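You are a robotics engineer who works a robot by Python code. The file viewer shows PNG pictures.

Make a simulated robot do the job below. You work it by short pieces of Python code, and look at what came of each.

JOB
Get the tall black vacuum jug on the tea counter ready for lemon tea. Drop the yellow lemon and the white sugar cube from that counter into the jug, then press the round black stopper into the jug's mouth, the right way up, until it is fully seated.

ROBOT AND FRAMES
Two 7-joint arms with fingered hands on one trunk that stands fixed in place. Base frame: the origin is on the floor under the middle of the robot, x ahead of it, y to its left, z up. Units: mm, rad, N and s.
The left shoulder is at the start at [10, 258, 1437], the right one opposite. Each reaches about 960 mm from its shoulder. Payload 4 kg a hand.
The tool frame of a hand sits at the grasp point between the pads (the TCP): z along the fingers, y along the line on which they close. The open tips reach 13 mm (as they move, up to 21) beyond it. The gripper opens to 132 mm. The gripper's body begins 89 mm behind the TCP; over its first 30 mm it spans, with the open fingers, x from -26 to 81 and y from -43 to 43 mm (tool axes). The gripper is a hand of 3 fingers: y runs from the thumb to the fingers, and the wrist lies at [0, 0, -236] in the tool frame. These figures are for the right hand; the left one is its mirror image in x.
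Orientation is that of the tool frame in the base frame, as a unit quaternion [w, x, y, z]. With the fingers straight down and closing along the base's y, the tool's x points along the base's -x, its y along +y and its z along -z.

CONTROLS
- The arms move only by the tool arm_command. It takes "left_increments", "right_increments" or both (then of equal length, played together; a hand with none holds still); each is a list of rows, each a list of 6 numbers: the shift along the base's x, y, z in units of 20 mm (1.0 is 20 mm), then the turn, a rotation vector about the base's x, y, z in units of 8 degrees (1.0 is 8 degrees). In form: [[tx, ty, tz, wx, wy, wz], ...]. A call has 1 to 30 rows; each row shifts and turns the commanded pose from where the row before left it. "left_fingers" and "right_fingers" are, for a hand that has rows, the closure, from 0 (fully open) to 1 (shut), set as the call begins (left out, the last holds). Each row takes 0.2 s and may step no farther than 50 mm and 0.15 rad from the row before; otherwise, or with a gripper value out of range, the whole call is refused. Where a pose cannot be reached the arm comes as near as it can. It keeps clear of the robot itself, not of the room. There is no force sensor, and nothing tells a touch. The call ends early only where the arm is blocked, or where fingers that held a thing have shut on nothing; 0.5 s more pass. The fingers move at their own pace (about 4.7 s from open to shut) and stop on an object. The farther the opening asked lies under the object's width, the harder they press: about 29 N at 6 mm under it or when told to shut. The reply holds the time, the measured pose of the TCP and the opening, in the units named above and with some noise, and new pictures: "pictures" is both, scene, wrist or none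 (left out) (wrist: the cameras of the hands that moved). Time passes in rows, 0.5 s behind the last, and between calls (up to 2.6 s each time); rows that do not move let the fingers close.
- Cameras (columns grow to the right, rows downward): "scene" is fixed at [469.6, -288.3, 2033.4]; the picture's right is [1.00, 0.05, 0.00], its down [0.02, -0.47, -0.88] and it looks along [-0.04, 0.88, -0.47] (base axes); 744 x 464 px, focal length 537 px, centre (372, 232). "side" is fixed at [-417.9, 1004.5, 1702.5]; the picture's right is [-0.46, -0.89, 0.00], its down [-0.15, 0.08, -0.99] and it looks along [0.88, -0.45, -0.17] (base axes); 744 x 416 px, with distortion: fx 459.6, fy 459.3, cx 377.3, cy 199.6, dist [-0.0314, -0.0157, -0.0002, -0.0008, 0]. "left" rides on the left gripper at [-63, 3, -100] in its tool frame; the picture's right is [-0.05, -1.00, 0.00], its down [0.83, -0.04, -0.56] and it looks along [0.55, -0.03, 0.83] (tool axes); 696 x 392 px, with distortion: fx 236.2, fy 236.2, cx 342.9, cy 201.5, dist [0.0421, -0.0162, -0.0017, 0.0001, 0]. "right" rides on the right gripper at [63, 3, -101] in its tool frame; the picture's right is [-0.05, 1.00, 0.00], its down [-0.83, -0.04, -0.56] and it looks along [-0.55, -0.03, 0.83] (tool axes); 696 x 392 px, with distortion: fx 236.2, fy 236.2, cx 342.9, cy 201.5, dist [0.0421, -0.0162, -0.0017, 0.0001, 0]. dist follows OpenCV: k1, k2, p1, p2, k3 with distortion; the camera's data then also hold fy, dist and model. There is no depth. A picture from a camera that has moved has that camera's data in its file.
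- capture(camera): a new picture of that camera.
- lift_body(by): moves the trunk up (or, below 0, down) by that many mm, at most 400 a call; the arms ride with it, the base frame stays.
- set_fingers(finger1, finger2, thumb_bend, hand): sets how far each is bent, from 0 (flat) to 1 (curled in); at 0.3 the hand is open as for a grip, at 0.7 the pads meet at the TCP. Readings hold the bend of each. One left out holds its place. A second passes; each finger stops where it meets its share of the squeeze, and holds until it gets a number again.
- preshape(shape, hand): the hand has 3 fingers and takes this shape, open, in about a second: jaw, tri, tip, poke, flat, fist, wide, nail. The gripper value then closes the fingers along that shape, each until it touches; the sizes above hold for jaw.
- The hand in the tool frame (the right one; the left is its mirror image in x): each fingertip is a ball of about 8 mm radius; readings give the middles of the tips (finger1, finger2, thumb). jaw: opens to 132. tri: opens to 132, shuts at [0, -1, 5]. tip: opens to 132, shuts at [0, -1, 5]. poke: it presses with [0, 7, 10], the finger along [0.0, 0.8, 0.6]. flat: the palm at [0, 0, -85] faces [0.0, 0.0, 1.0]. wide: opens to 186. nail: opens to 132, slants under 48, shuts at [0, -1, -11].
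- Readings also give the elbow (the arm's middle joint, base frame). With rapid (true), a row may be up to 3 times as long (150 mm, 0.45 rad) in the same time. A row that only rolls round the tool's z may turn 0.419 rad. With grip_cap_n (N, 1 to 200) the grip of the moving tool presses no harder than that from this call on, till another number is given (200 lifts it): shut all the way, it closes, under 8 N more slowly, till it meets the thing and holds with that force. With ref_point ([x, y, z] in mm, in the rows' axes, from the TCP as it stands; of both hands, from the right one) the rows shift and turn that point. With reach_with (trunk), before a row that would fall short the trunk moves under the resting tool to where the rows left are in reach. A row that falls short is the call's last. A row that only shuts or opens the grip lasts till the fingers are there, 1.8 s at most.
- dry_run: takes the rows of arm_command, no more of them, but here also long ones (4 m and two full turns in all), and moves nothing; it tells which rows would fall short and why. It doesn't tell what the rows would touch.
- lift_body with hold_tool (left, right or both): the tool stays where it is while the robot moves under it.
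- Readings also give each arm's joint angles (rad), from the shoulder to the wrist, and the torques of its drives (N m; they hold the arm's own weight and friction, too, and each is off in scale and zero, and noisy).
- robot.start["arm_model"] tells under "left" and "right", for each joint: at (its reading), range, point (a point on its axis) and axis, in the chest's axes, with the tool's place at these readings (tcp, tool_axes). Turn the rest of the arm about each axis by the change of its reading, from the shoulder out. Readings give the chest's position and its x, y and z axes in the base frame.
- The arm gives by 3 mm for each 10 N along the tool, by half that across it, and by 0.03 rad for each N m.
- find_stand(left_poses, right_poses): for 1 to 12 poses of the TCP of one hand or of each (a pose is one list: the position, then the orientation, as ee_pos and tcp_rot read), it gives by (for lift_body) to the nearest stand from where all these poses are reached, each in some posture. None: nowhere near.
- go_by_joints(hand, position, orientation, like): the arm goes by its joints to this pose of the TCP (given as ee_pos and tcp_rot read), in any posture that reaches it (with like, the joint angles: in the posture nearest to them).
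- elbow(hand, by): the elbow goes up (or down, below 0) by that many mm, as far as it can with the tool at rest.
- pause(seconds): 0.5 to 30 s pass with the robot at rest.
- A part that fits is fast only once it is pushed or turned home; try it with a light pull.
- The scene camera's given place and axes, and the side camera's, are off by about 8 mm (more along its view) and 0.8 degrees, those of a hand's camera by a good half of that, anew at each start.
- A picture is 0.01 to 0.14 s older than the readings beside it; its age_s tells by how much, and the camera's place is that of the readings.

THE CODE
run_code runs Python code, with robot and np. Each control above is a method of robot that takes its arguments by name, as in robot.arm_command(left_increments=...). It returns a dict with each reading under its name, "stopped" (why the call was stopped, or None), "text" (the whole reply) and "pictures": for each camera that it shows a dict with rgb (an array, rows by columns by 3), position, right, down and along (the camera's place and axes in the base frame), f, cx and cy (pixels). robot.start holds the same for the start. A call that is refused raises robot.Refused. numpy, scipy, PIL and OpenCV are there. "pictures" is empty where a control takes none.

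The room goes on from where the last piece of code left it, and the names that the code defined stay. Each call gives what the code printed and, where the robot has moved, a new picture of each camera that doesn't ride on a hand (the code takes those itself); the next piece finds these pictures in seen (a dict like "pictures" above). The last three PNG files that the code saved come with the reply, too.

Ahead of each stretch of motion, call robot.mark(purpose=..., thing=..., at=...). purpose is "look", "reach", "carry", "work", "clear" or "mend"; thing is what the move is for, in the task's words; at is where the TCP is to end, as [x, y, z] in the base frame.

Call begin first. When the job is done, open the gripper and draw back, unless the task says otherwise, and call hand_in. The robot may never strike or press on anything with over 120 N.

Request:
begin()

```text
The code runs in /workdir/runs/start0.
t: 0.0
left_ee_pos: [324.6, 464.8, 1702.2]
left_tcp_rot: [0.0, 0.0, 1.0, 0.0]
left_opening: 132.1
left_shape: jaw
left_bend: [0.3, 0.3, 0.3]
left_fingertips: [[-11.7, 73.1, 5.4], [12.7, 74.9, 5.5], [-0.3, -74.6, 4.2]]
left_joint angles: [2.836, -0.269, 1.806, 1.286, 0.4, 2.011, -2.721]
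left_joint torques: [11.51, -2.35, -2.75, -7.11, 0.88, -0.05, -0.02]
left_elbow: [120.5, 195.2, 1754.3]
right_ee_pos: [334.1, 66.6, 1701.3]
right_tcp_rot: [0.0, 0.0, 1.0, 0.0]
right_opening: 131.8
right_shape: jaw
right_bend: [0.3, 0.3, 0.3]
right_fingertips: [[12.2, 74.1, 5.4], [-11.6, 73.3, 5.0], [0.1, -74.7, 3.8]]
right_joint angles: [2.838, -0.106, -1.902, 0.916, 2.861, -2.009, -0.464]
right_joint torques: [10.09, 10.39, 0.69, -7.33, -0.83, 0.0, 0.12]
right_elbow: [119.1, -193.4, 1752.3]
trunk travel left (down, up): [-462.0, 0.0]
chest position: [-27.0, 1.8, 1435.5]
chest axes: [[1.0, 0.0, -0.0015], [0.0, 1.0, -0.0013], [0.0015, 0.0013, 1.0]]
at 0 s; pictures: scene, side
```

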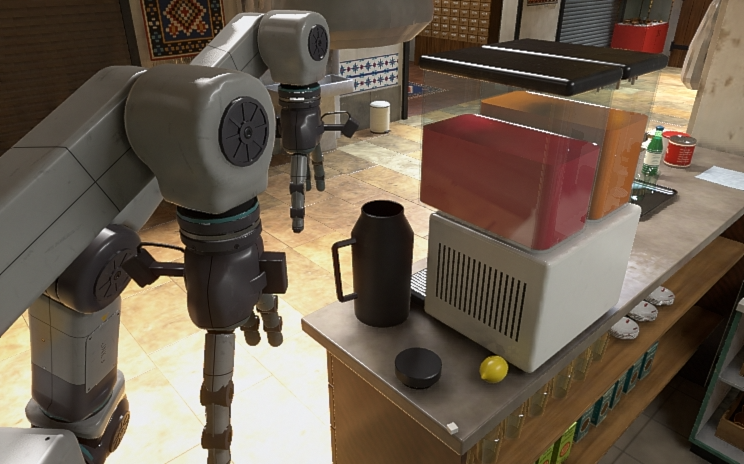

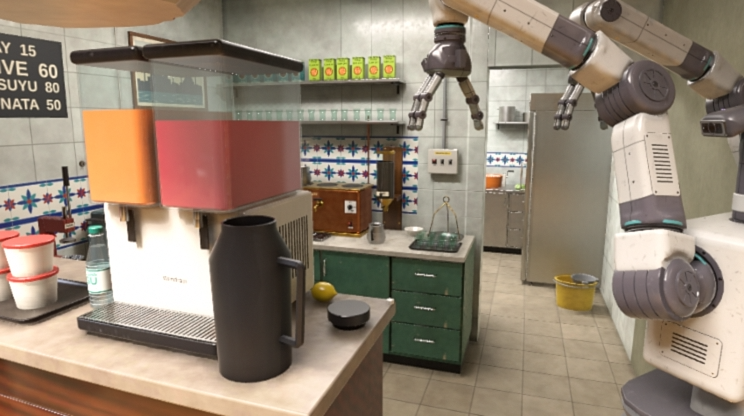

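```python
from PIL import Image
import cv2
print(robot.start.keys())
P={}
for c in ['scene','side','left','right']:
    r=robot.capture(camera=c)
    p=r['pictures'][c]; P[c]=p
    print(c,{k:v for k,v in p.items() if k!='rgb'})
    Image.fromarray(p['rgb']).save(c+'0.png')
print(robot.start['arm_model'])
def crop(p,x0,y0,x1,y1,s,name):
    im=Image.fromarray(p['rgb']).crop((x0,y0,x1,y1)).resize(((x1-x0)*s,(y1-y0)*s),Image.BICUBIC); im.save(name)
crop(P['scene'],290,180,550,464,4,'a.png')
crop(P['side'],190,195,420,400,5,'b.png')
Image.fromarray(np.vstack([P['left']['rgb'],P['right']['rgb']])).save('c.png')
```

```text
dict_keys(['stopped', 'text', 't', 'left_ee_pos', 'left_tcp_rot', 'left_opening', 'left_shape', 'left_bend', 'left_fingertips', 'left_joint angles', 'left_joint torques', 'left_elbow', 'right_ee_pos', 'right_tcp_rot', 'right_opening', 'right_shape', 'right_bend', 'right_fingertips', 'right_joint angles', 'right_joint torques', 'right_elbow', 'trunk travel left (down, up)', 'chest position', 'chest axes', 'pictures', 'arm_model'])
scene {'position': array([ 469.6, -288.3, 2033.4]), 'right': array([0.9989, 0.0463, 0.    ]), 'down': array([ 0.0219, -0.4724, -0.8811]), 'along': array([-0.0408,  0.8801, -0.473 ]), 'f': 537.4, 'cx': 372.0, 'cy': 232.0, 'age_s': 0.129}
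side {'position': array([-417.9, 1004.5, 1702.5]), 'right': array([-0.459 , -0.8884,  0.    ]), 'down': array([-0.1515,  0.0783, -0.9853]), 'along': array([ 0.8754, -0.4523, -0.1706]), 'f': 459.6, 'cx': 377.3, 'cy': 199.6, 'fy': 459.3, 'dist': array([-0.0314, -0.0157, -0.0002, -0.0008,  0.    ]), 'model': 'radial', 'age_s': 0.129}
left {'position': array([ 387.3,  467.4, 1802.7]), 'right': array([ 0.0494, -0.9988,  0.0015]), 'down': array([-0.8302, -0.0403,  0.556 ]), 'along': array([-0.5552, -0.0287, -0.8312]), 'f': 236.2, 'cx': 342.9, 'cy': 201.5, 'fy': 236.2, 'dist': array([ 0.0421, -0.0162, -0.0017,  0.0001,  0.    ]), 'model': 'radial', 'age_s': 0.103}
right {'position': array([ 269.8,   70.2, 1800.9]), 'right': array([ 0.0506,  0.9987, -0.0014]), 'down': array([ 0.8307, -0.0413,  0.5552]), 'along': array([ 0.5544, -0.0292, -0.8317]), 'f': 236.2, 'cx': 342.9, 'cy': 201.5, 'fy': 236.2, 'dist': array([ 0.0421, -0.0162, -0.0017,  0.0001,  0.    ]), 'model': 'radial', 'age_s': 0.1}
{'left': {'at': [2.83686, -0.26861, 1.80711, 1.28613, 0.39916, 2.0101, -2.72132], 'range': [[-1.15192, 2.96706], [-0.40143, 2.56563], [-2.56563, 2.56563], [0.03491, 2.51327], [-2.86234, 2.86234], [-2.00713, 2.00713], [-3.00197, 3.00197]], 'point': [[38.0, 182.8, 1.1], [38.0, 256.4, 1.2], [67.3, 229.2, 94.9], [145.2, 195.4, 319.2], [195.3, 277.2, 396.5], [348.2, 459.4, 505.2], [348.4, 459.5, 450.2]], 'axis': [[0.0, -1.0, -0.0013], [-0.9544, -0.0004, 0.2987], [-0.2879, 0.2666, -0.9198], [-0.9093, 0.2252, 0.3499], [-0.3692, -0.8246, -0.4287], [-0.9124, 0.4092, -0.0012], [-0.0026, -0.0029, 1.0]], 'slides': [False, False, False, False, False, False, False], 'tcp': [348.8, 460.1, 268.8], 'tool_axes': [[-1.0, 0.0012, -0.0026], [0.0012, 1.0, 0.0029], [0.0026, 0.0029, -1.0]]}, 'right': {'at': [2.83791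, -0.10612, -1.90328, 0.9156, 2.86094, -2.00905, -0.46356], 'range': [[-1.15192, 2.96706], [-0.40143, 2.56563], [-2.56563, 2.56563], [0.03491, 2.51327], [-2.86234, 2.86234], [-2.00713, 2.00713], [-3.00197, 3.00197]], 'point': [[38.0, -186.5, 0.6], [38.0, -260.0, 0.6], [68.1, -249.3, 97.3], [147.4, -194.8, 317.0], [197.5, -113.8, 395.2], [358.0, 62.0, 503.3], [358.1, 62.1, 448.3]], 'axis': [[0.0, -1.0, -0.0013], [0.9547, 0.0004, -0.2977], [0.296, 0.1047, 0.9494], [-0.9127, 0.3242, 0.2488], [0.4038, 0.8093, 0.4266], [0.8944, -0.4472, 0.0018], [0.0027, 0.0014, -1.0]], 'slides': [False, False, False, False, False, False, False], 'tcp': [358.6, 62.3, 267.0], 'tool_axes': [[-1.0, 0.0, -0.0027], [0.0, 1.0, 0.0014], [0.0027, 0.0014, -1.0]]}}
at 0 s; pictures: a.png, b.png, c.png
```

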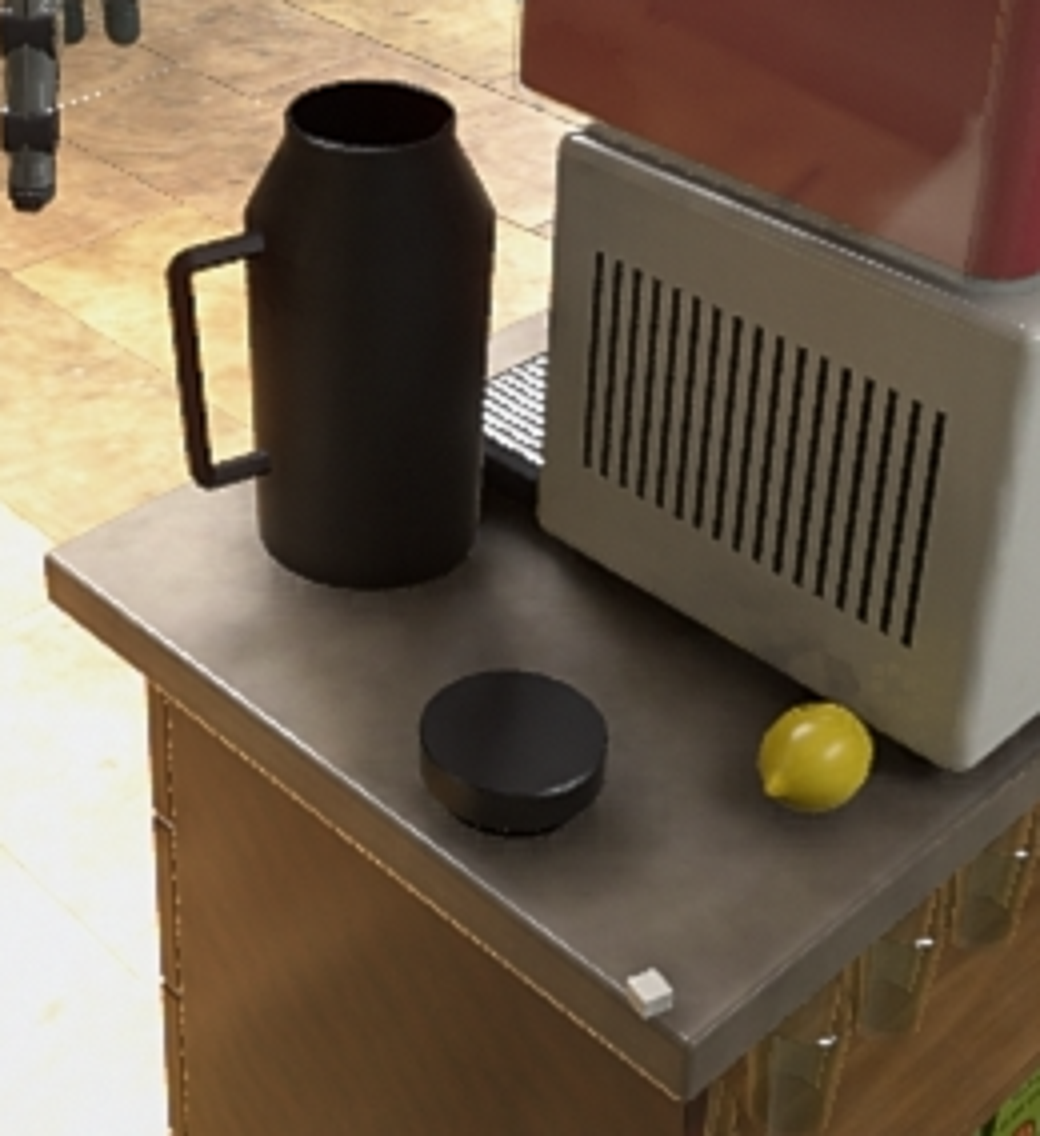

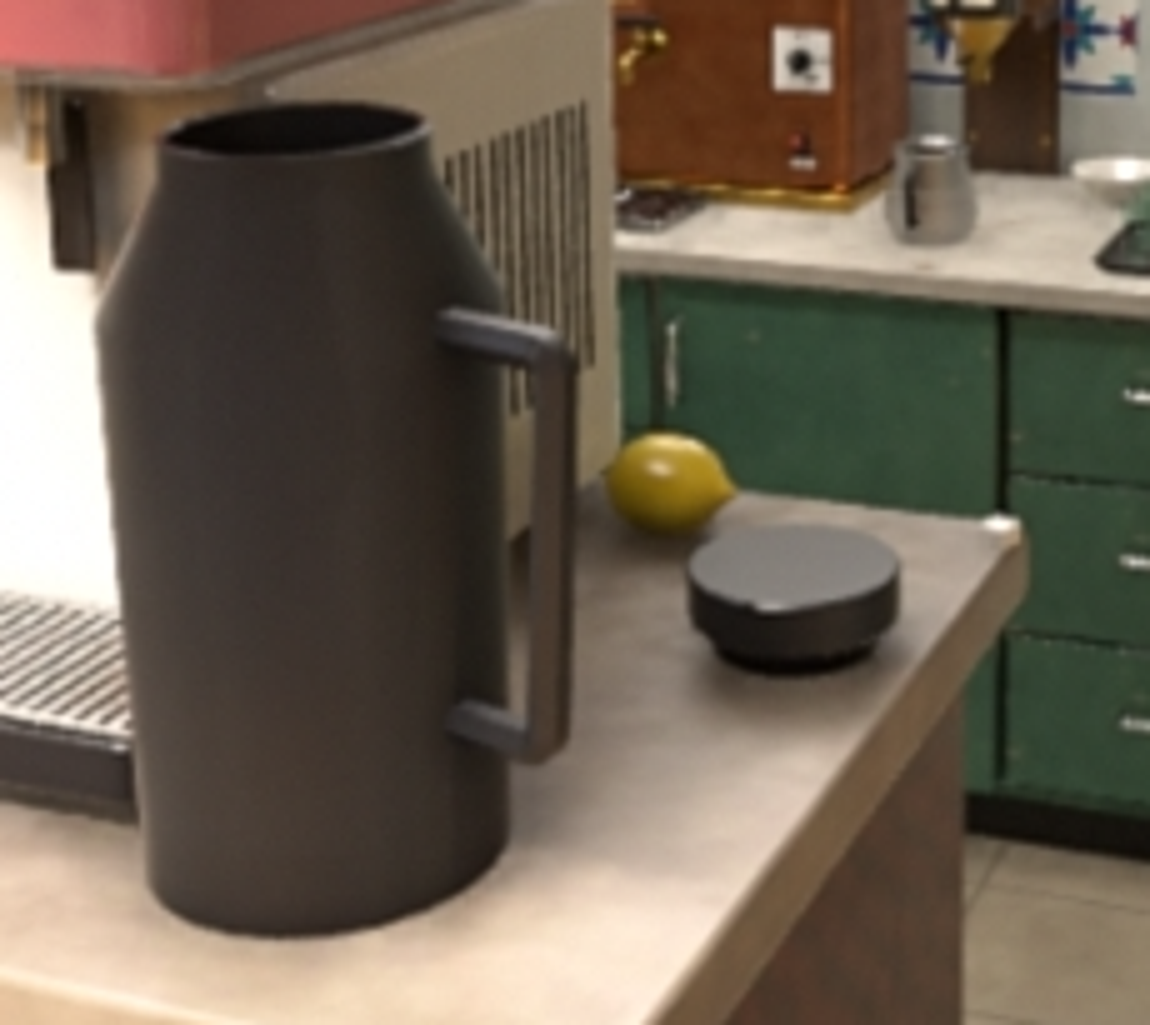

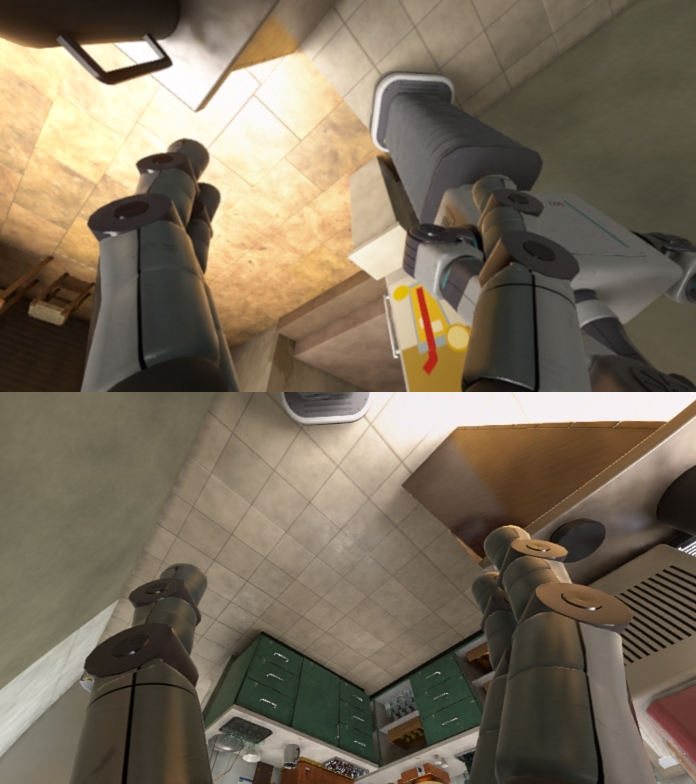

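```python
from scipy.spatial.transform import Rotation as Rot
from scipy.optimize import least_squares
np.set_printoptions(precision=2,suppress=True,linewidth=150)
def KD(p):
    K=np.array([[p['f'],0,p['cx']],[0,p.get('fy',p['f']),p['cy']],[0,0,1.]])
    return K,np.array(p.get('dist',np.zeros(5)),float)
def Rc(p): return np.array([p['right'],p['down'],p['along']],float)
def ray(p,uv):
    K,D=KD(p)
    n=cv2.undistortPoints(np.array([[uv]],float),K,D)[0,0]
    d=Rc(p).T@np.array([n[0],n[1],1]); return np.array(p['position'],float),d/np.linalg.norm(d)
def proj(p,X):
    K,D=KD(p); X=np.atleast_2d(np.array(X,float))
    Xc=(X-p['position'])@Rc(p).T
    return cv2.projectPoints(Xc,np.zeros(3),np.zeros(3),K,D)[0][:,0]
def tri(*obs):
    A=np.zeros((3,3));b=np.zeros(3);rs=[]
    for p,uv in obs:
        o,d=ray(p,uv);M=np.eye(3)-np.outer(d,d);A+=M;b+=M@o;rs.append((o,M))
    X=np.linalg.solve(A,b)
    return X,[round(float(np.linalg.norm(M@(X-o))),1) for o,M in rs]
def onz(p,uv,z):
    o,d=ray(p,uv);return o+d*(z-o[2])/d[2]
a=lambda x,y:(290+x/4-.5,180+y/4-.5)
b=lambda x,y:(190+x/5-.5,195+y/5-.5)
S,D=P['scene'],P['side']
pts={'mouth':(a(371,115),b(295,131)),'stop':(a(513,733),b(794,566)),'lemon':(a(817,756),b(667,483)),'lemontip':(a(768,792),b(737,492)),'sugar':(a(650,992),b(1000,529)),'corner':(a(690,1045),b(1022,520)),'handletop':(a(180,265),b(555,350)),'handlebot':(a(203,477),b(545,745))}
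for k,(u,v) in pts.items(): print(k,tri((S,u),(D,v)))
crop(P['right'],440,0,696,260,4,'a.png')
crop(P['left'],0,0,348,200,3,'b.png')
crop(P['scene'],0,0,744,464,2,'c.png')
```

```text
mouth (array([ 444.25,  827.6 , 1506.76]), [9.8, 9.8])
stop (array([ 529.21,  587.8 , 1257.53]), [6.3, 6.3])
lemon (array([ 690.05,  592.04, 1244.64]), [6.2, 6.2])
lemontip (array([ 660.58,  563.5 , 1244.82]), [6.1, 6.1])
sugar (array([ 590.46,  442.79, 1228.07]), [4.9, 4.9])
corner (array([ 607.85,  418.83, 1221.92]), [5.7, 5.7])
handletop (array([ 340.49,  760.52, 1441.79]), [9.0, 9.0])
handlebot (array([ 348.46,  767.39, 1289.7 ]), [7.0, 7.0])
at 0 s; pictures: a.png, b.png, c.png
```

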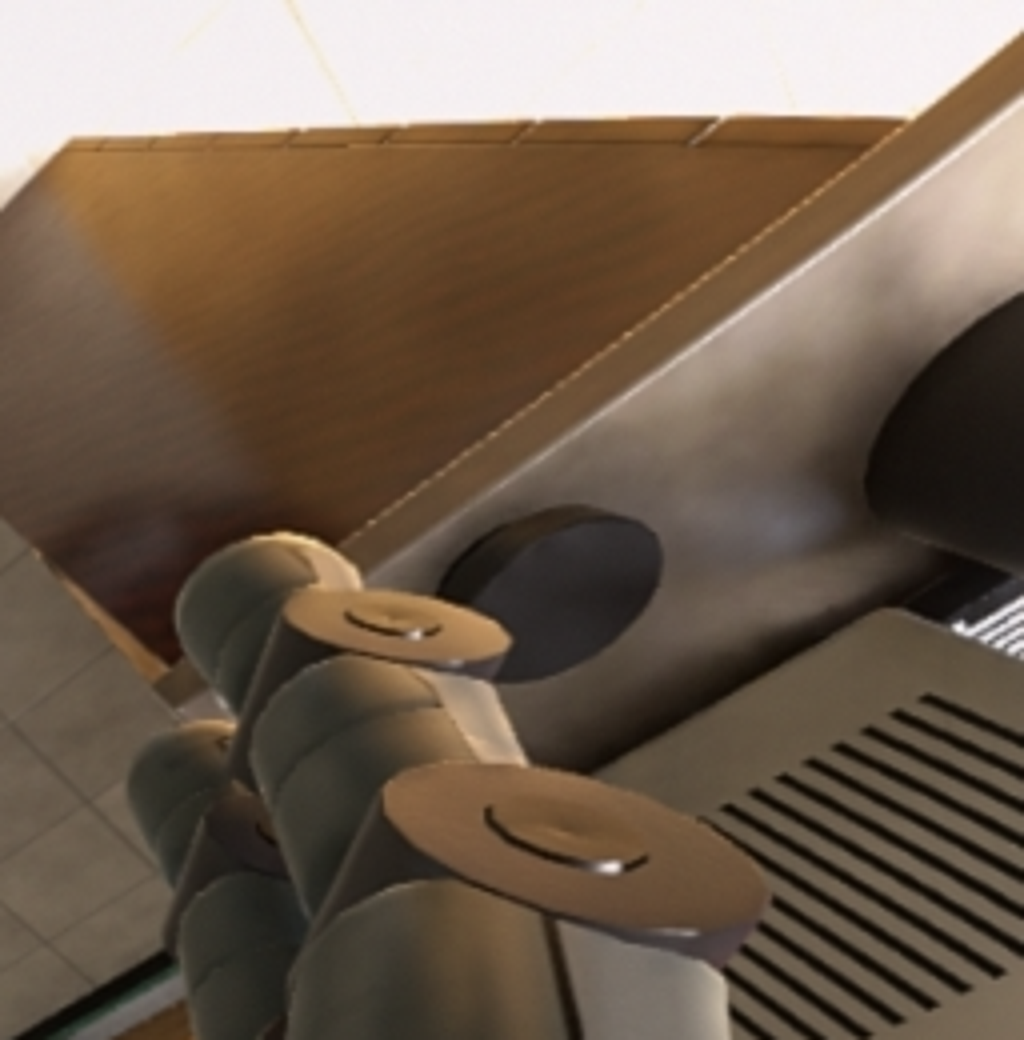

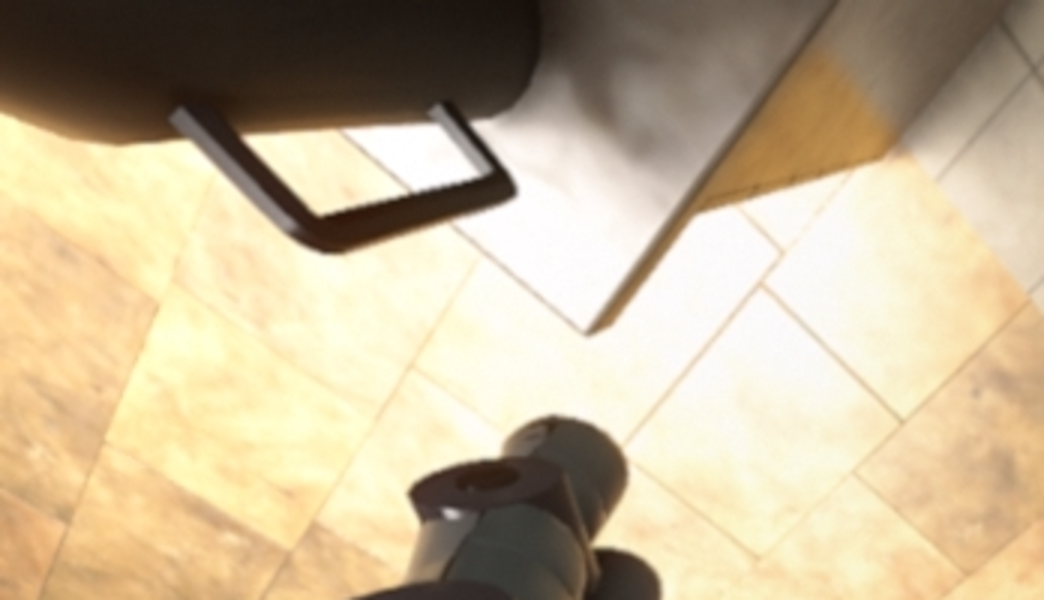

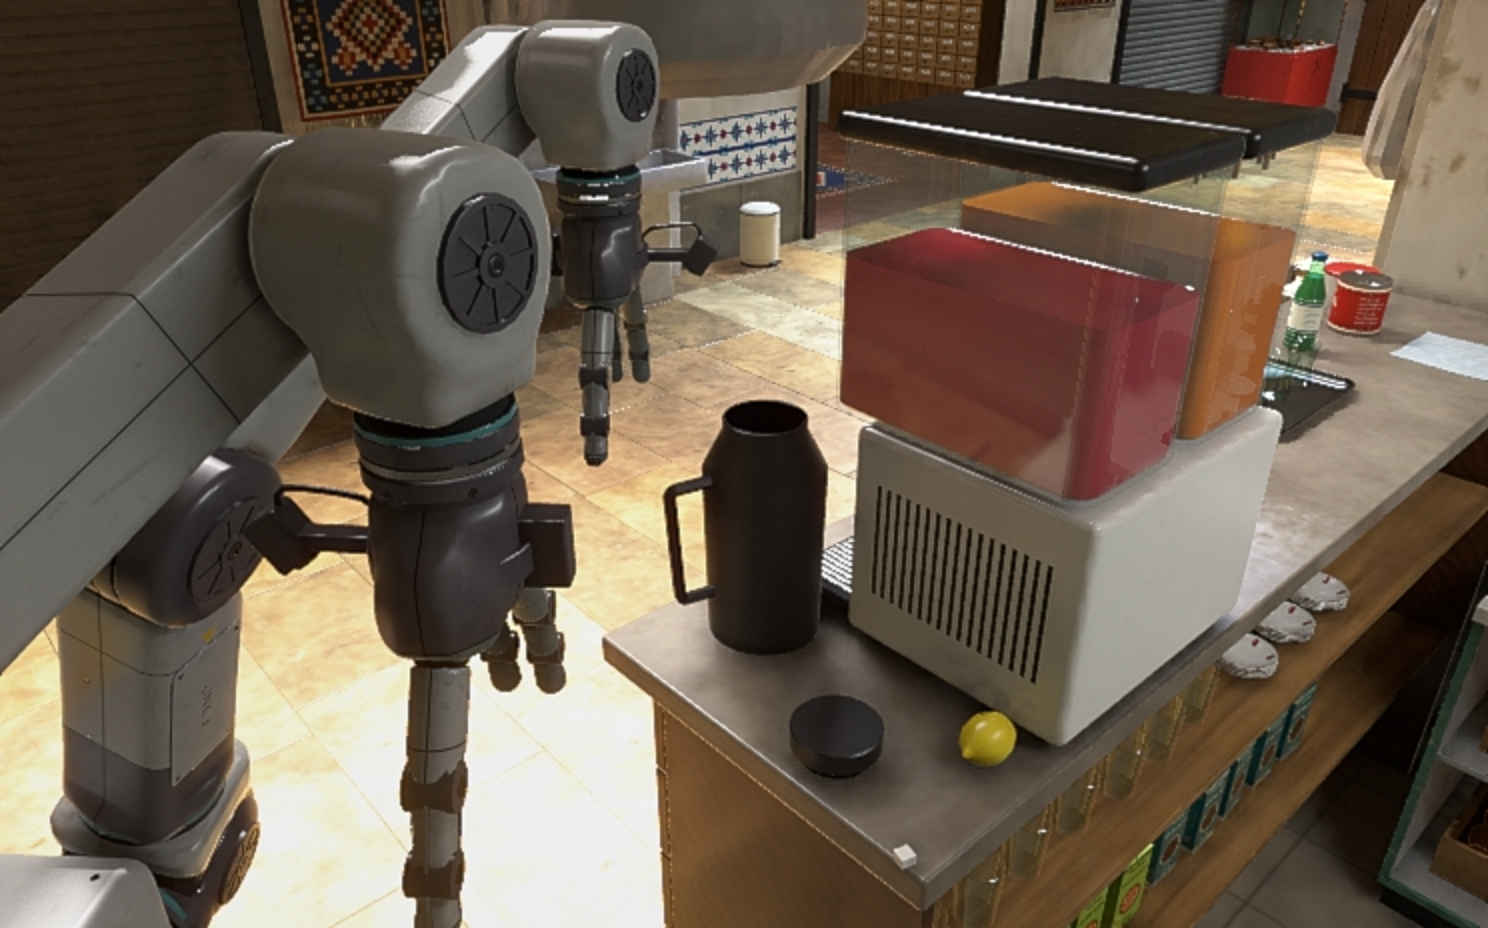

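```python
def cap(c,n=6):
    ps=[robot.capture(camera=c) for i in range(n)]
    p=dict(ps[-1]['pictures'][c]); p['rgb']=np.mean([q['pictures'][c]['rgb'] for q in ps],0).astype(np.uint8)
    for k in ['position','right','down','along']: p[k]=np.mean([q['pictures'][c][k] for q in ps],0)
    p['r']=ps[-1]
    return p
for c in P: P[c]=cap(c)
S,D=P['scene'],P['side']
print(P['left']['r']['text'])
def Rq(q): return Rot.from_quat([q[1],q[2],q[3],q[0]]).as_matrix()
def qR(R):
    q=Rot.from_matrix(R).as_quat(); return [float(q[3]),float(q[0]),float(q[1]),float(q[2])]
def tips(r,h='left'): return np.array(r[h+'_ee_pos'])+np.array(r[h+'_fingertips'])@Rq(r[h+'_tcp_rot']).T
def view(p,box,s,name,pts=None,gamma=1,lines=None):
    x0,y0,x1,y1=box
    im=(255*(p['rgb']/255.)**gamma).astype(np.uint8)
    im=np.array(Image.fromarray(im).crop(box).resize(((x1-x0)*s,(y1-y0)*s),Image.BICUBIC))
    f=lambda u:(int(round((u[0]-x0+.5)*s)),int(round((u[1]-y0+.5)*s)))
    if pts is not None:
        for u in proj(p,pts): cv2.drawMarker(im,f(u),(0,255,0),cv2.MARKER_CROSS,10,1)
    for L in lines or []:
        U=[f(u) for u in proj(p,L)]
        for i in range(len(U)-1): cv2.line(im,U[i],U[i+1],(0,255,255),1,cv2.LINE_AA)
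    Image.fromarray(im).save(name)
T=np.vstack([tips(robot.start),tips(robot.start,'right')])
print(T,proj(S,T),proj(D,T))
view(S,(220,140,360,360),6,'a.png',T,.7)
view(D,(395,60,620,145),6,'b.png',T)
view(D,(0,0,400,416),3,'c.png')
```

```text
taken
[[ 336.3  537.9 1696.8]
 [ 311.9  539.7 1696.7]
 [ 324.9  390.2 1698. ]
 [ 321.9  140.7 1695.9]
 [ 345.7  139.9 1696.3]
 [ 334.    -8.1 1697.5]] [[314.81 173.77]
 [300.39 173.16]
 [292.19 212.12]
 [245.69 322.5 ]
 [268.82 323.35]
 [211.86 442.02]] [[413.26 123.24]
 [419.38 123.38]
 [478.32 122.57]
 [565.   123.61]
 [556.97 123.34]
 [602.92 122.98]]
at 0 s; pictures: a.png, b.png, c.png
```

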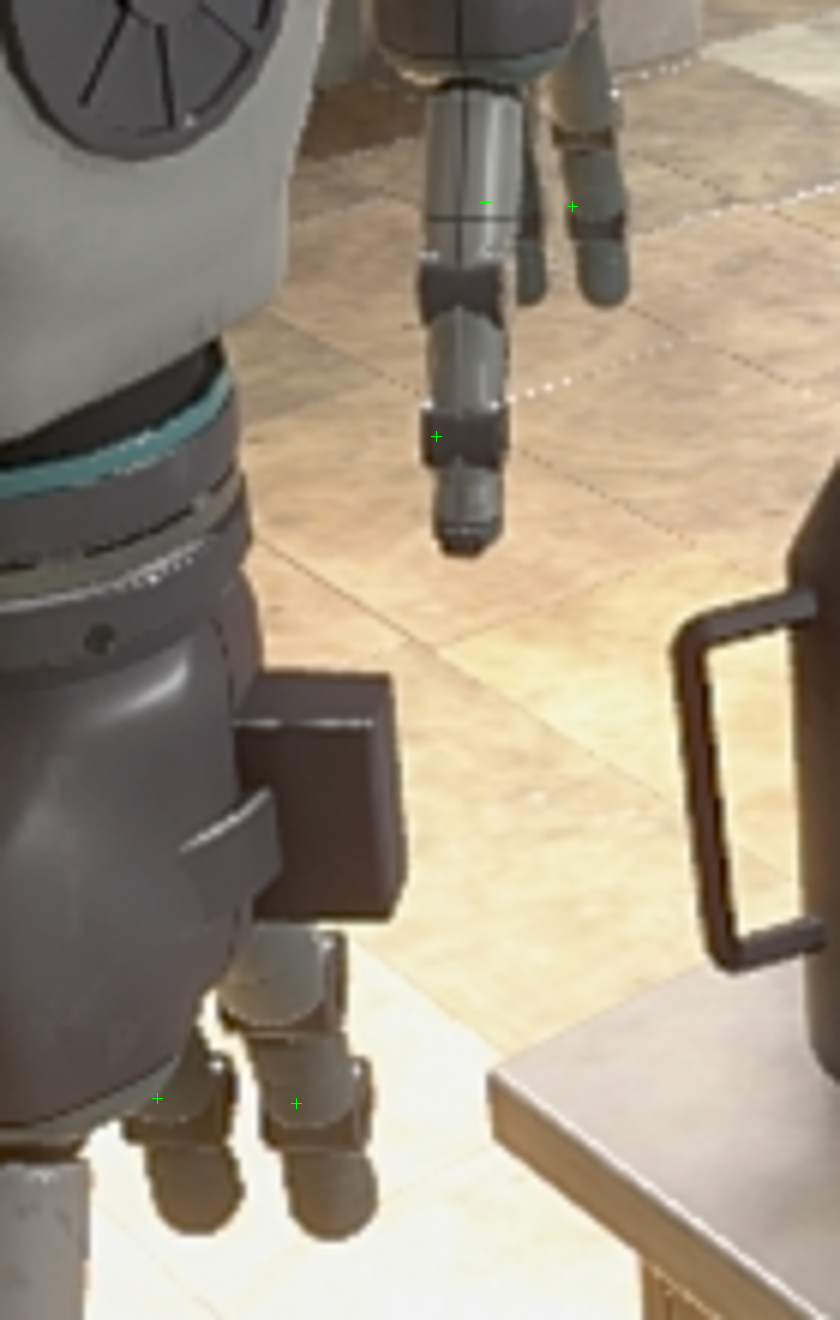

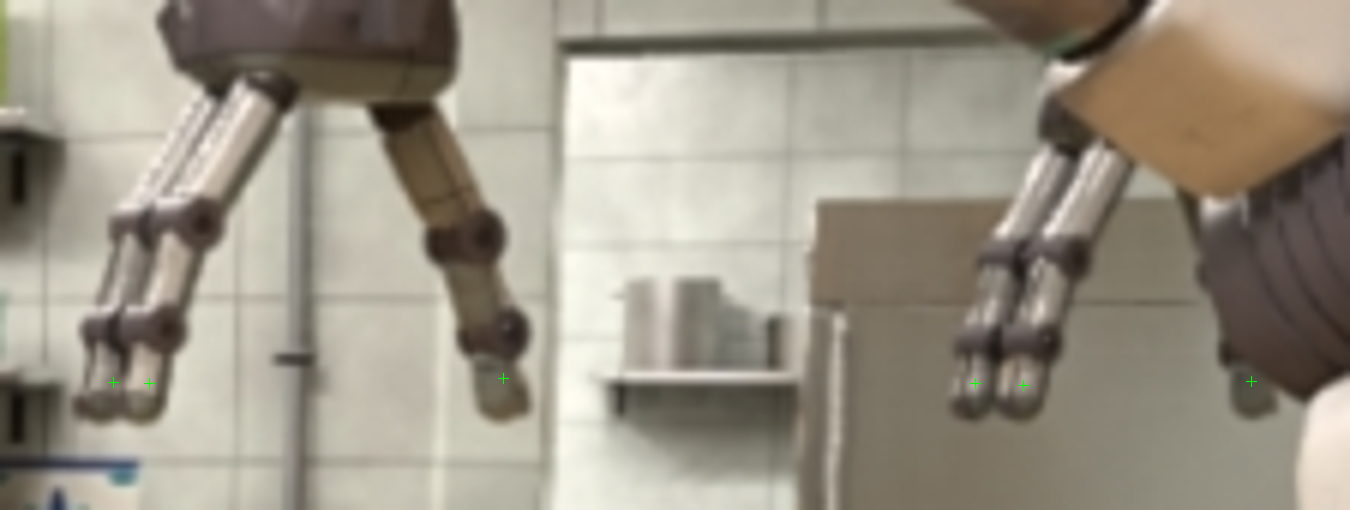

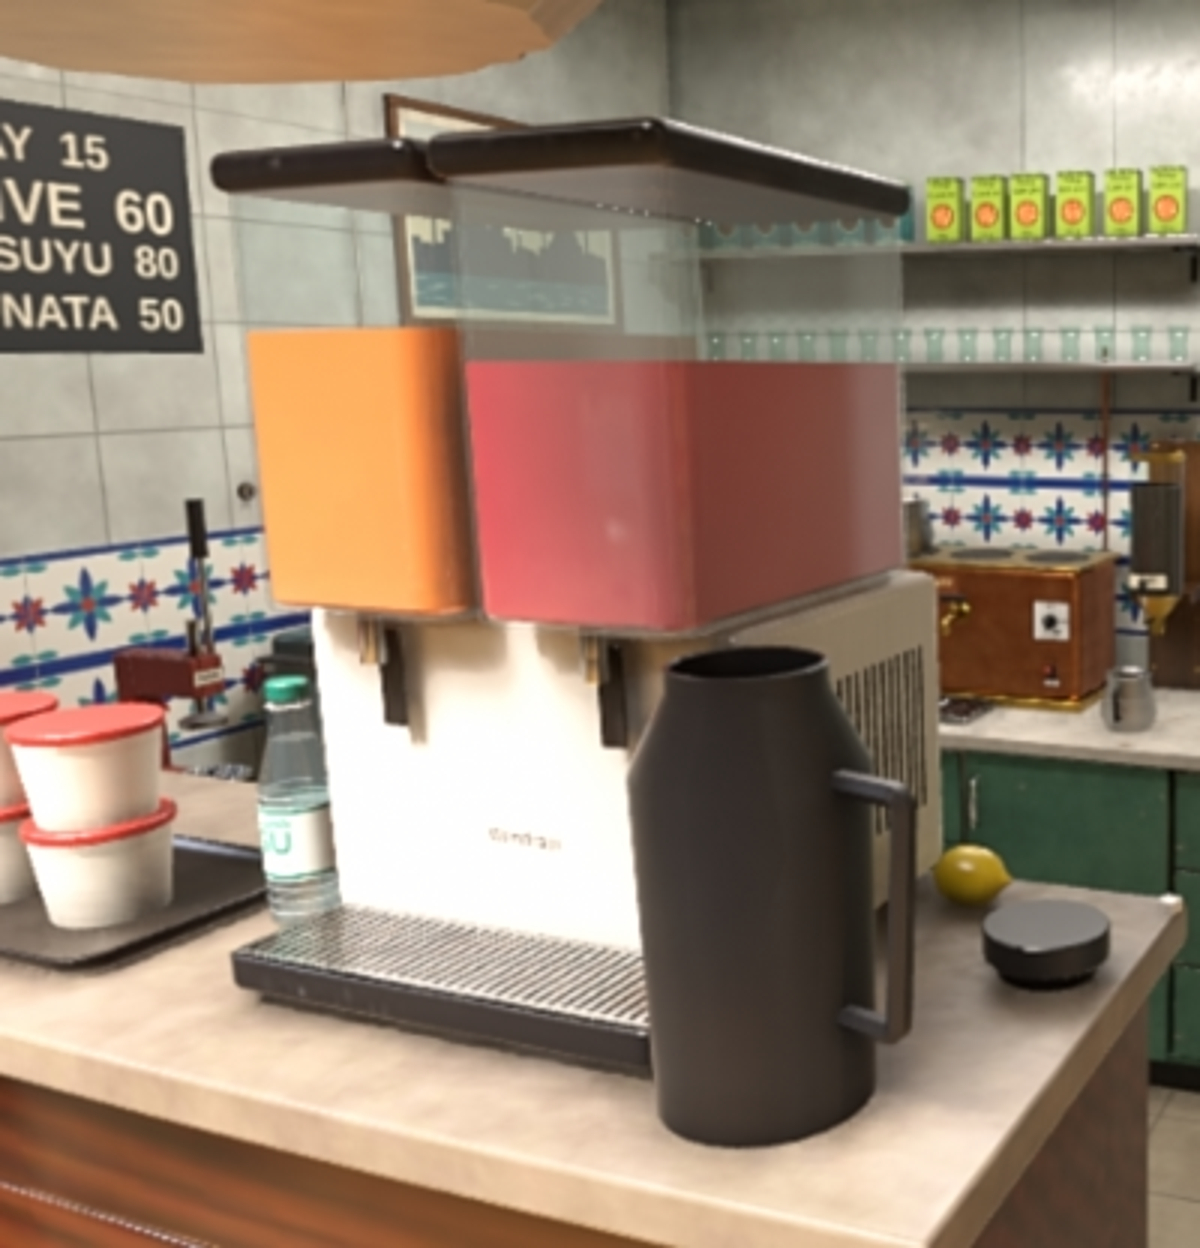

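```python
def cp(x0,y0,s): return lambda x,y:(x0+x/s-.5,y0+y/s-.5)
for c in P: P[c]['name']=c
CORR={c:np.zeros(6) for c in P}
def fix(p,corr=None):
    c=(corr or CORR)[p['name']]; q=dict(p); R=Rc(p)
    U,_,Vt=np.linalg.svd(R);R=U@Vt
    q['position']=np.array(p['position'])+R.T@c[:3]
    R2=Rot.from_rotvec(np.radians(c[3:])).as_matrix()@R
    q['right'],q['down'],q['along']=R2
    return q
s6=cp(220,140,6);d6=cp(395,60,6);d3=cp(0,0,3);s2=cp(0,0,2);r4=cp(440,0,4);l3=cp(0,0,3)
L0,R0=P['left'],P['right']
KN=[(S,s6(604,283),T[0],1),(S,s6(524,282),T[1],1),(S,s6(467,525),T[2],1),(S,s6(195,1192),T[3],1.5),(S,s6(332,1198),T[4],1.5),
(D,d6(100,400),T[0],1),(D,d6(141,400),T[1],1),(D,d6(502,398),T[2],1),(D,d6(1020,402),T[3],1),(D,d6(971,402),T[4],1),(D,d6(1253,400),T[5],1)]
OB={k:[(S,u,.7),(D,v,.7)] for k,(u,v) in pts.items()}
OB['handletop']=[(S,a(182,265),1),(D,b(552,352),1),(L0,l3(320,233),1.5)]
OB['handlebot']=[(S,a(205,474),1),(D,b(545,742),1),(L0,l3(503,185),1.5)]
OB['corner']=[(S,a(690,1045),1),(D,b(1022,525),1.5)]
OB['corner2']=[(S,a(47,556),1),(L0,l3(588,333),1)]
OB['stop'].append((R0,r4(560,597),2.5))
OB['lidA']=[(S,s2(842,116),2),(D,d3(660,123),2)]
OB['lidB']=[(S,s2(1142,166),2),(D,d3(907,187),2)]
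OB['bodytop']=[(S,a(1035,330),2),(D,d3(933,576),2)]
OB['slot1t']=[(S,a(943,412),.7),(D,b(583,101),.7)]
OB['slot1b']=[(S,a(907,645),.7),(D,b(590,367),.7)]
OB['slot0b']=[(S,a(588,467),.7),(R0,r4(922,696),.7)]
OB['bodybot0']=[(S,a(540,528),1.5),(R0,r4(885,607),1.5)]
def BA(KN,OB,extra=None):
    names=list(OB);cs=list(CORR)
    X0=np.concatenate([CORR[c] for c in cs]+[tri(*[(fix(p),u) for p,u,_ in OB[k]])[0] for k in names])
    def res(x):
        co={c:x[6*i:6*i+6] for i,c in enumerate(cs)};r=[];cache={}
        def F(p):
            if id(p) not in cache: cache[id(p)]=fix(p,co)
            return cache[id(p)]
        for c in cs:
            k=1 if c in('scene','side') else .55
            r+=list(co[c]/(k*np.array([6,6,10,.7,.7,.7])))
        for p,u,X,s in KN: r+=list((proj(F(p),X)[0]-u)/s)
        for i,k in enumerate(names):
            X=x[24+3*i:27+3*i]
            for p,u,s in OB[k]: r+=list((proj(F(p),X)[0]-u)/s)
        return np.array(r)
    o=least_squares(res,X0,loss='soft_l1',f_scale=2)
    for i,c in enumerate(cs): CORR[c]=o.x[6*i:6*i+6];print(c,CORR[c])
    W={k:o.x[24+3*i:27+3*i] for i,k in enumerate(names)}
    sd=np.sqrt(np.diag(np.linalg.inv(o.jac.T@o.jac)))
    for i,k in enumerate(names): print(k,W[k],sd[24+3*i:27+3*i],[list((proj(fix(p),W[k])[0]-u).round(1).tolist()) for p,u,s in OB[k]])
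    print([(proj(fix(p),X)[0]-u).round(1).tolist() for p,u,X,s in KN])
    return W
W=BA(KN,OB)
```

```text
scene [-1.88 -7.21 -0.9  -0.94  0.45 -0.02]
side [ 3.   -1.26  5.72 -0.34  0.01  0.04]
left [-0.45  2.4   0.43  0.33 -0.03  0.16]
right [-0.19  1.54  1.25  0.22  0.09 -0.18]
mouth [ 429.76  830.37 1525.03] [2.6  3.28 2.47] [[-0.0, 0.0], [-0.0, -0.0]]
stop [ 513.98  595.   1278.71] [3.13 2.94 3.62] [[-0.0, -0.1], [0.1, 0.2], [-0.2, 2.2]]
lemon [ 673.7   598.18 1266.58] [3.87 3.4  4.25] [[-0.0, 0.1], [-0.1, -0.1]]
lemontip [ 644.75  570.18 1266.36] [3.73 3.24 4.1 ] [[0.0, -0.0], [0.0, 0.0]]
sugar [ 576.26  451.5  1248.63] [3.49 2.91 3.83] [[0.0, -0.0], [0.1, 0.1]]
corner [ 593.36  428.53 1240.4 ] [3.86 3.86 4.78] [[0.0, -0.0], [0.1, 0.1]]
handletop [ 326.51  766.47 1459.82] [2.67 2.94 2.67] [[0.1, -0.0], [0.4, 0.3], [-0.5, 0.1]]
handlebot [ 333.75  772.81 1313.91] [3.07 3.12 3.62] [[-0.1, 0.3], [-0.5, -0.3], [0.6, 0.2]]
corner2 [ 231.04  796.02 1233.93] [4.03 7.15 8.43] [[0.3, 0.1], [-0.0, 0.3]]
lidA [ 505.24  853.95 1854.17] [4.62 5.09 3.34] [[-0.0, -0.2], [0.0, 0.2]]
lidB [ 741.78  617.3  1854.91] [4.31 5.86 3.87] [[-0.0, -0.3], [0.1, 0.4]]
bodytop [ 749.61  601.11 1524.46] [4.87 5.75 4.94] [[-0.3, 0.8], [-0.6, -1.1]]
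slot1t [ 719.19  623.44 1465.58] [3.37 3.46 3.4 ] [[-0.0, 0.0], [-0.0, -0.0]]
slot1b [ 718.68  623.77 1321.02] [3.89 3.56 4.14] [[-0.0, 0.1], [-0.1, -0.1]]
slot0b [ 561.23  783.9  1319.26] [ 4.16 18.1  12.6 ] [[-0.0, 0.1], [0.1, 0.0]]
bodybot0 [ 536.64  814.48 1254.04] [ 5.85 25.09 18.83] [[0.0, -0.5], [-0.3, -0.2]]
[[0.1, 0.4], [-0.9, -0.1], [0.6, -1.0], [-0.2, 0.2], [0.1, 0.1], [0.8, 0.0], [0.1, 0.2], [-0.7, -0.3], [0.2, 0.1], [0.3, -0.1], [-0.6, -0.1]]
at 0 s; pictures: none, as the robot has not moved
```

```python
Sf,Df=fix(S),fix(D)
def circ(c,r,n=48): 
    t=np.linspace(0,2*np.pi,n+1);return np.array(c)+r*np.c_[np.cos(t),np.sin(t),0*t]
def wid(p,u1,u2,X):
    dep=(X-p['position'])@p['along']
    o,d1=ray(p,u1);o,d2=ray(p,u2)
    return np.linalg.norm(X-o)*np.arccos(d1@d2)
print('mouth',wid(Sf,a(286,115),a(457,115),W['mouth']),wid(Df,b(160,136),b(431,126),W['mouth']))
print('stop',wid(Sf,a(419,733),a(608,733),W['stop']),wid(Df,b(687,566),b(902,566),W['stop']))
print('lemon',wid(Sf,a(817,702),a(817,811),W['lemon']),wid(Df,b(667,432),b(667,534),W['lemon']))
view(Sf,(385,335,520,450),9,'a.png',gamma=.55)
view(Df,(300,270,405,340),12,'b.png',gamma=.6)
view(Sf,(432,410,477,450),24,'c.png',gamma=1)
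```

```text
mouth 97.65321878101219 96.58650198507604
stop 98.80852211824562 99.69989066203733
lemon 55.55458594387191 52.79484615374819
at 0 s; pictures: a.png, b.png, c.png
```

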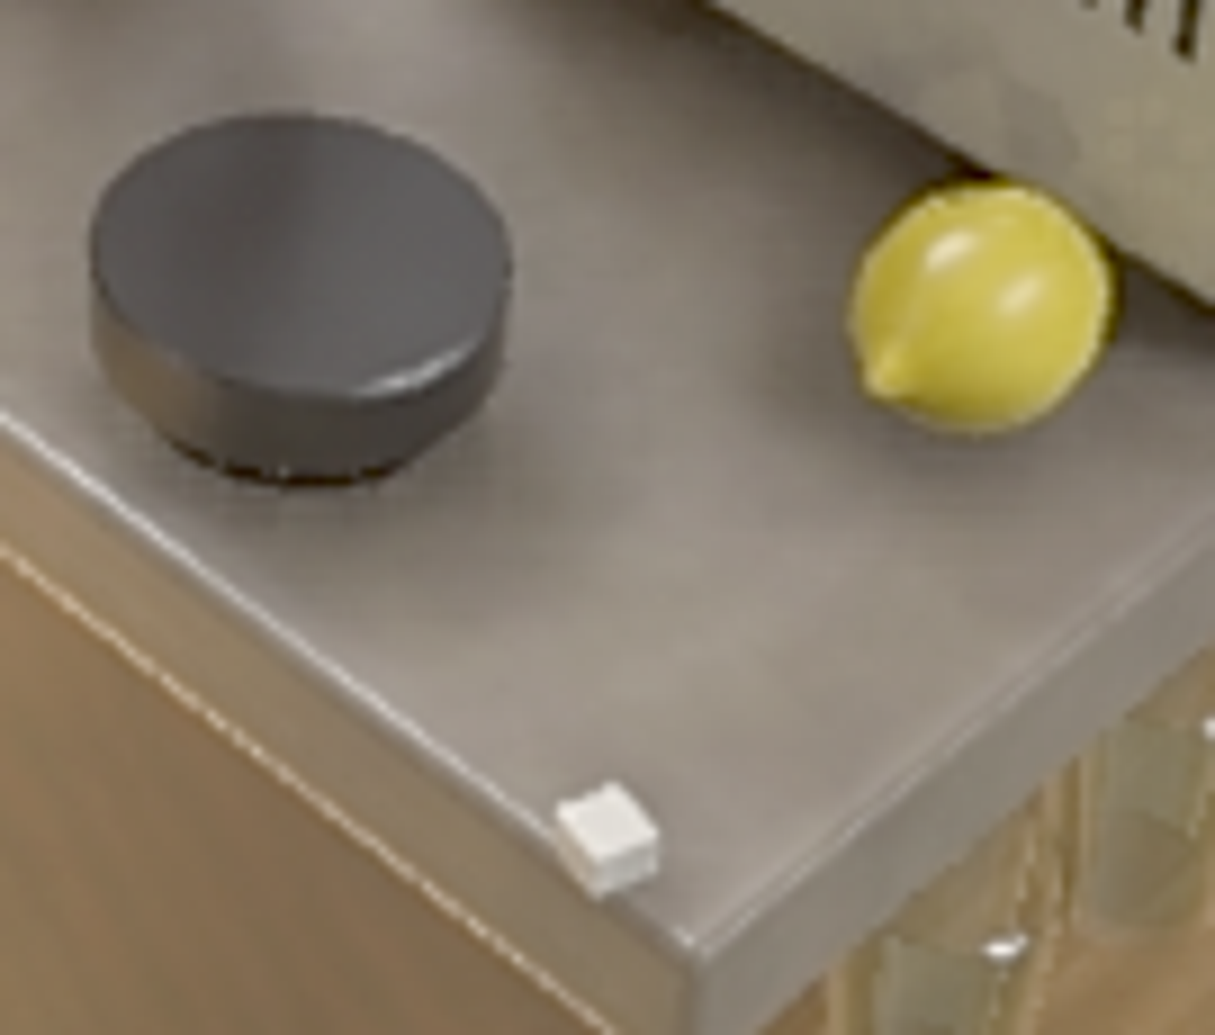

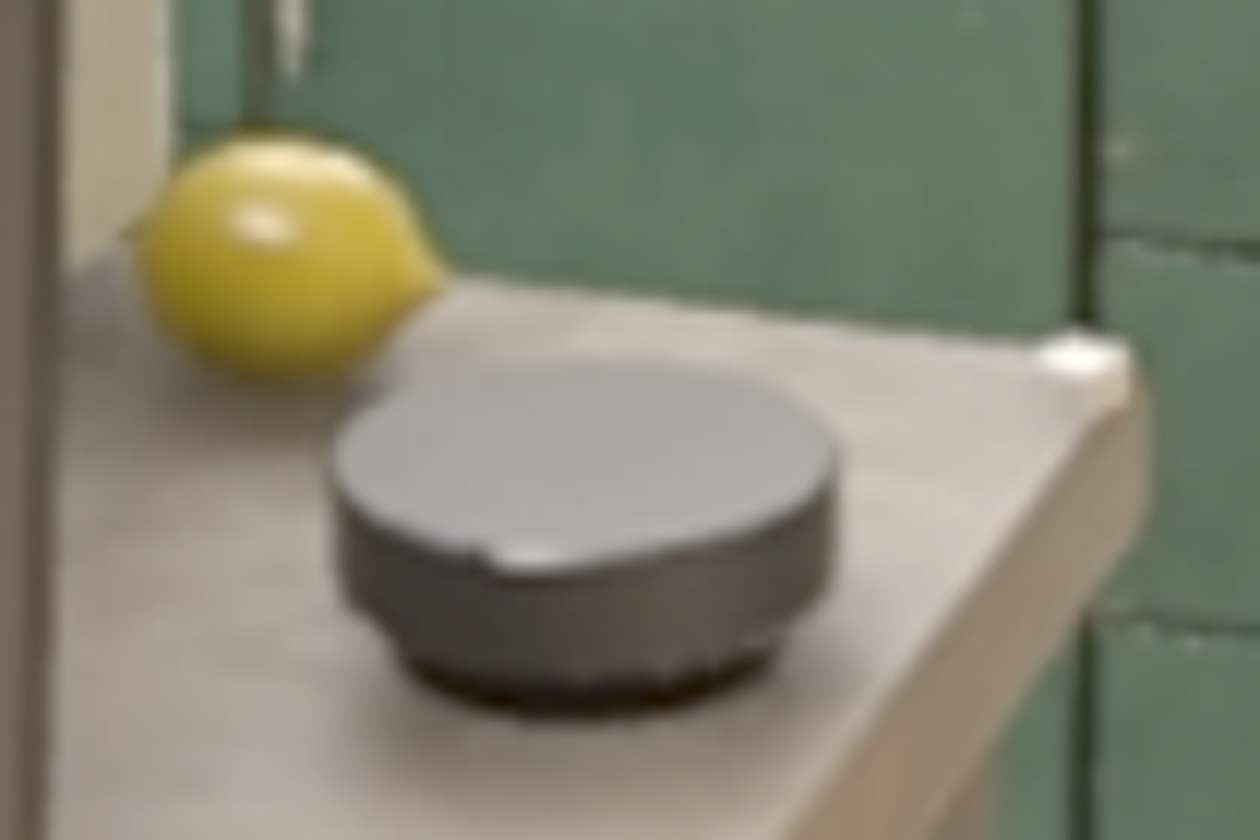

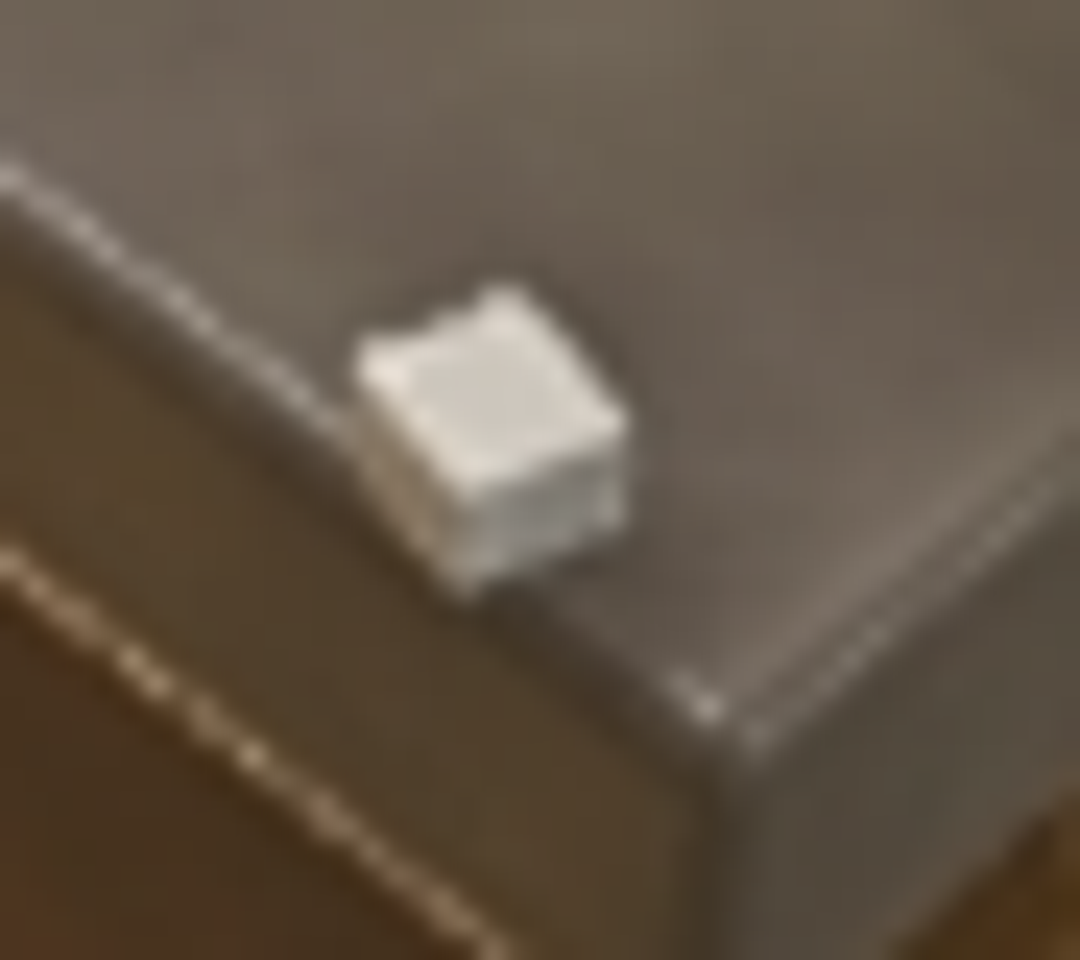

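```python
view(Sf,(230,0,470,90),6,'a.png',gamma=.7)
view(Df,(0,0,260,80),5,'b.png',gamma=1)
c24=cp(432,410,24)
cs=[onz(Sf,c24(*u),1252) for u in [(352,350),(507,282),(632,420),(470,497)]]
print(np.array(cs),np.mean(cs,0))
for i in range(4):
    d=cs[(i+1)%4]-cs[i];print(np.linalg.norm(d),np.degrees(np.arctan2(d[1],d[0])))
print([onz(Sf,c24(*u),1241) for u in [(462,605),(628,525),(5,175),(340,430),(755,745),(1080,480)]])
```

```text
[[ 565.37  455.99 1252.  ]
 [ 578.1   463.56 1252.  ]
 [ 586.74  449.99 1252.  ]
 [ 573.5   441.66 1252.  ]] [ 575.93  452.8  1252.  ]
14.809127384792475 30.75130249402384
16.089969024468694 -57.544715481699946
15.633724693569802 -147.84216977935313
16.470140096928382 119.56342662890222
[array([ 573.52,  441.02, 1241.  ]), array([ 587.15,  449.62, 1241.  ]), array([ 539.94,  483.32, 1241.  ]), array([ 565.22,  458.09, 1241.  ]), array([ 595.01,  428.47, 1241.  ]), array([ 623.11,  455.91, 1241.  ])]
at 0 s; pictures: a.png, b.png
```

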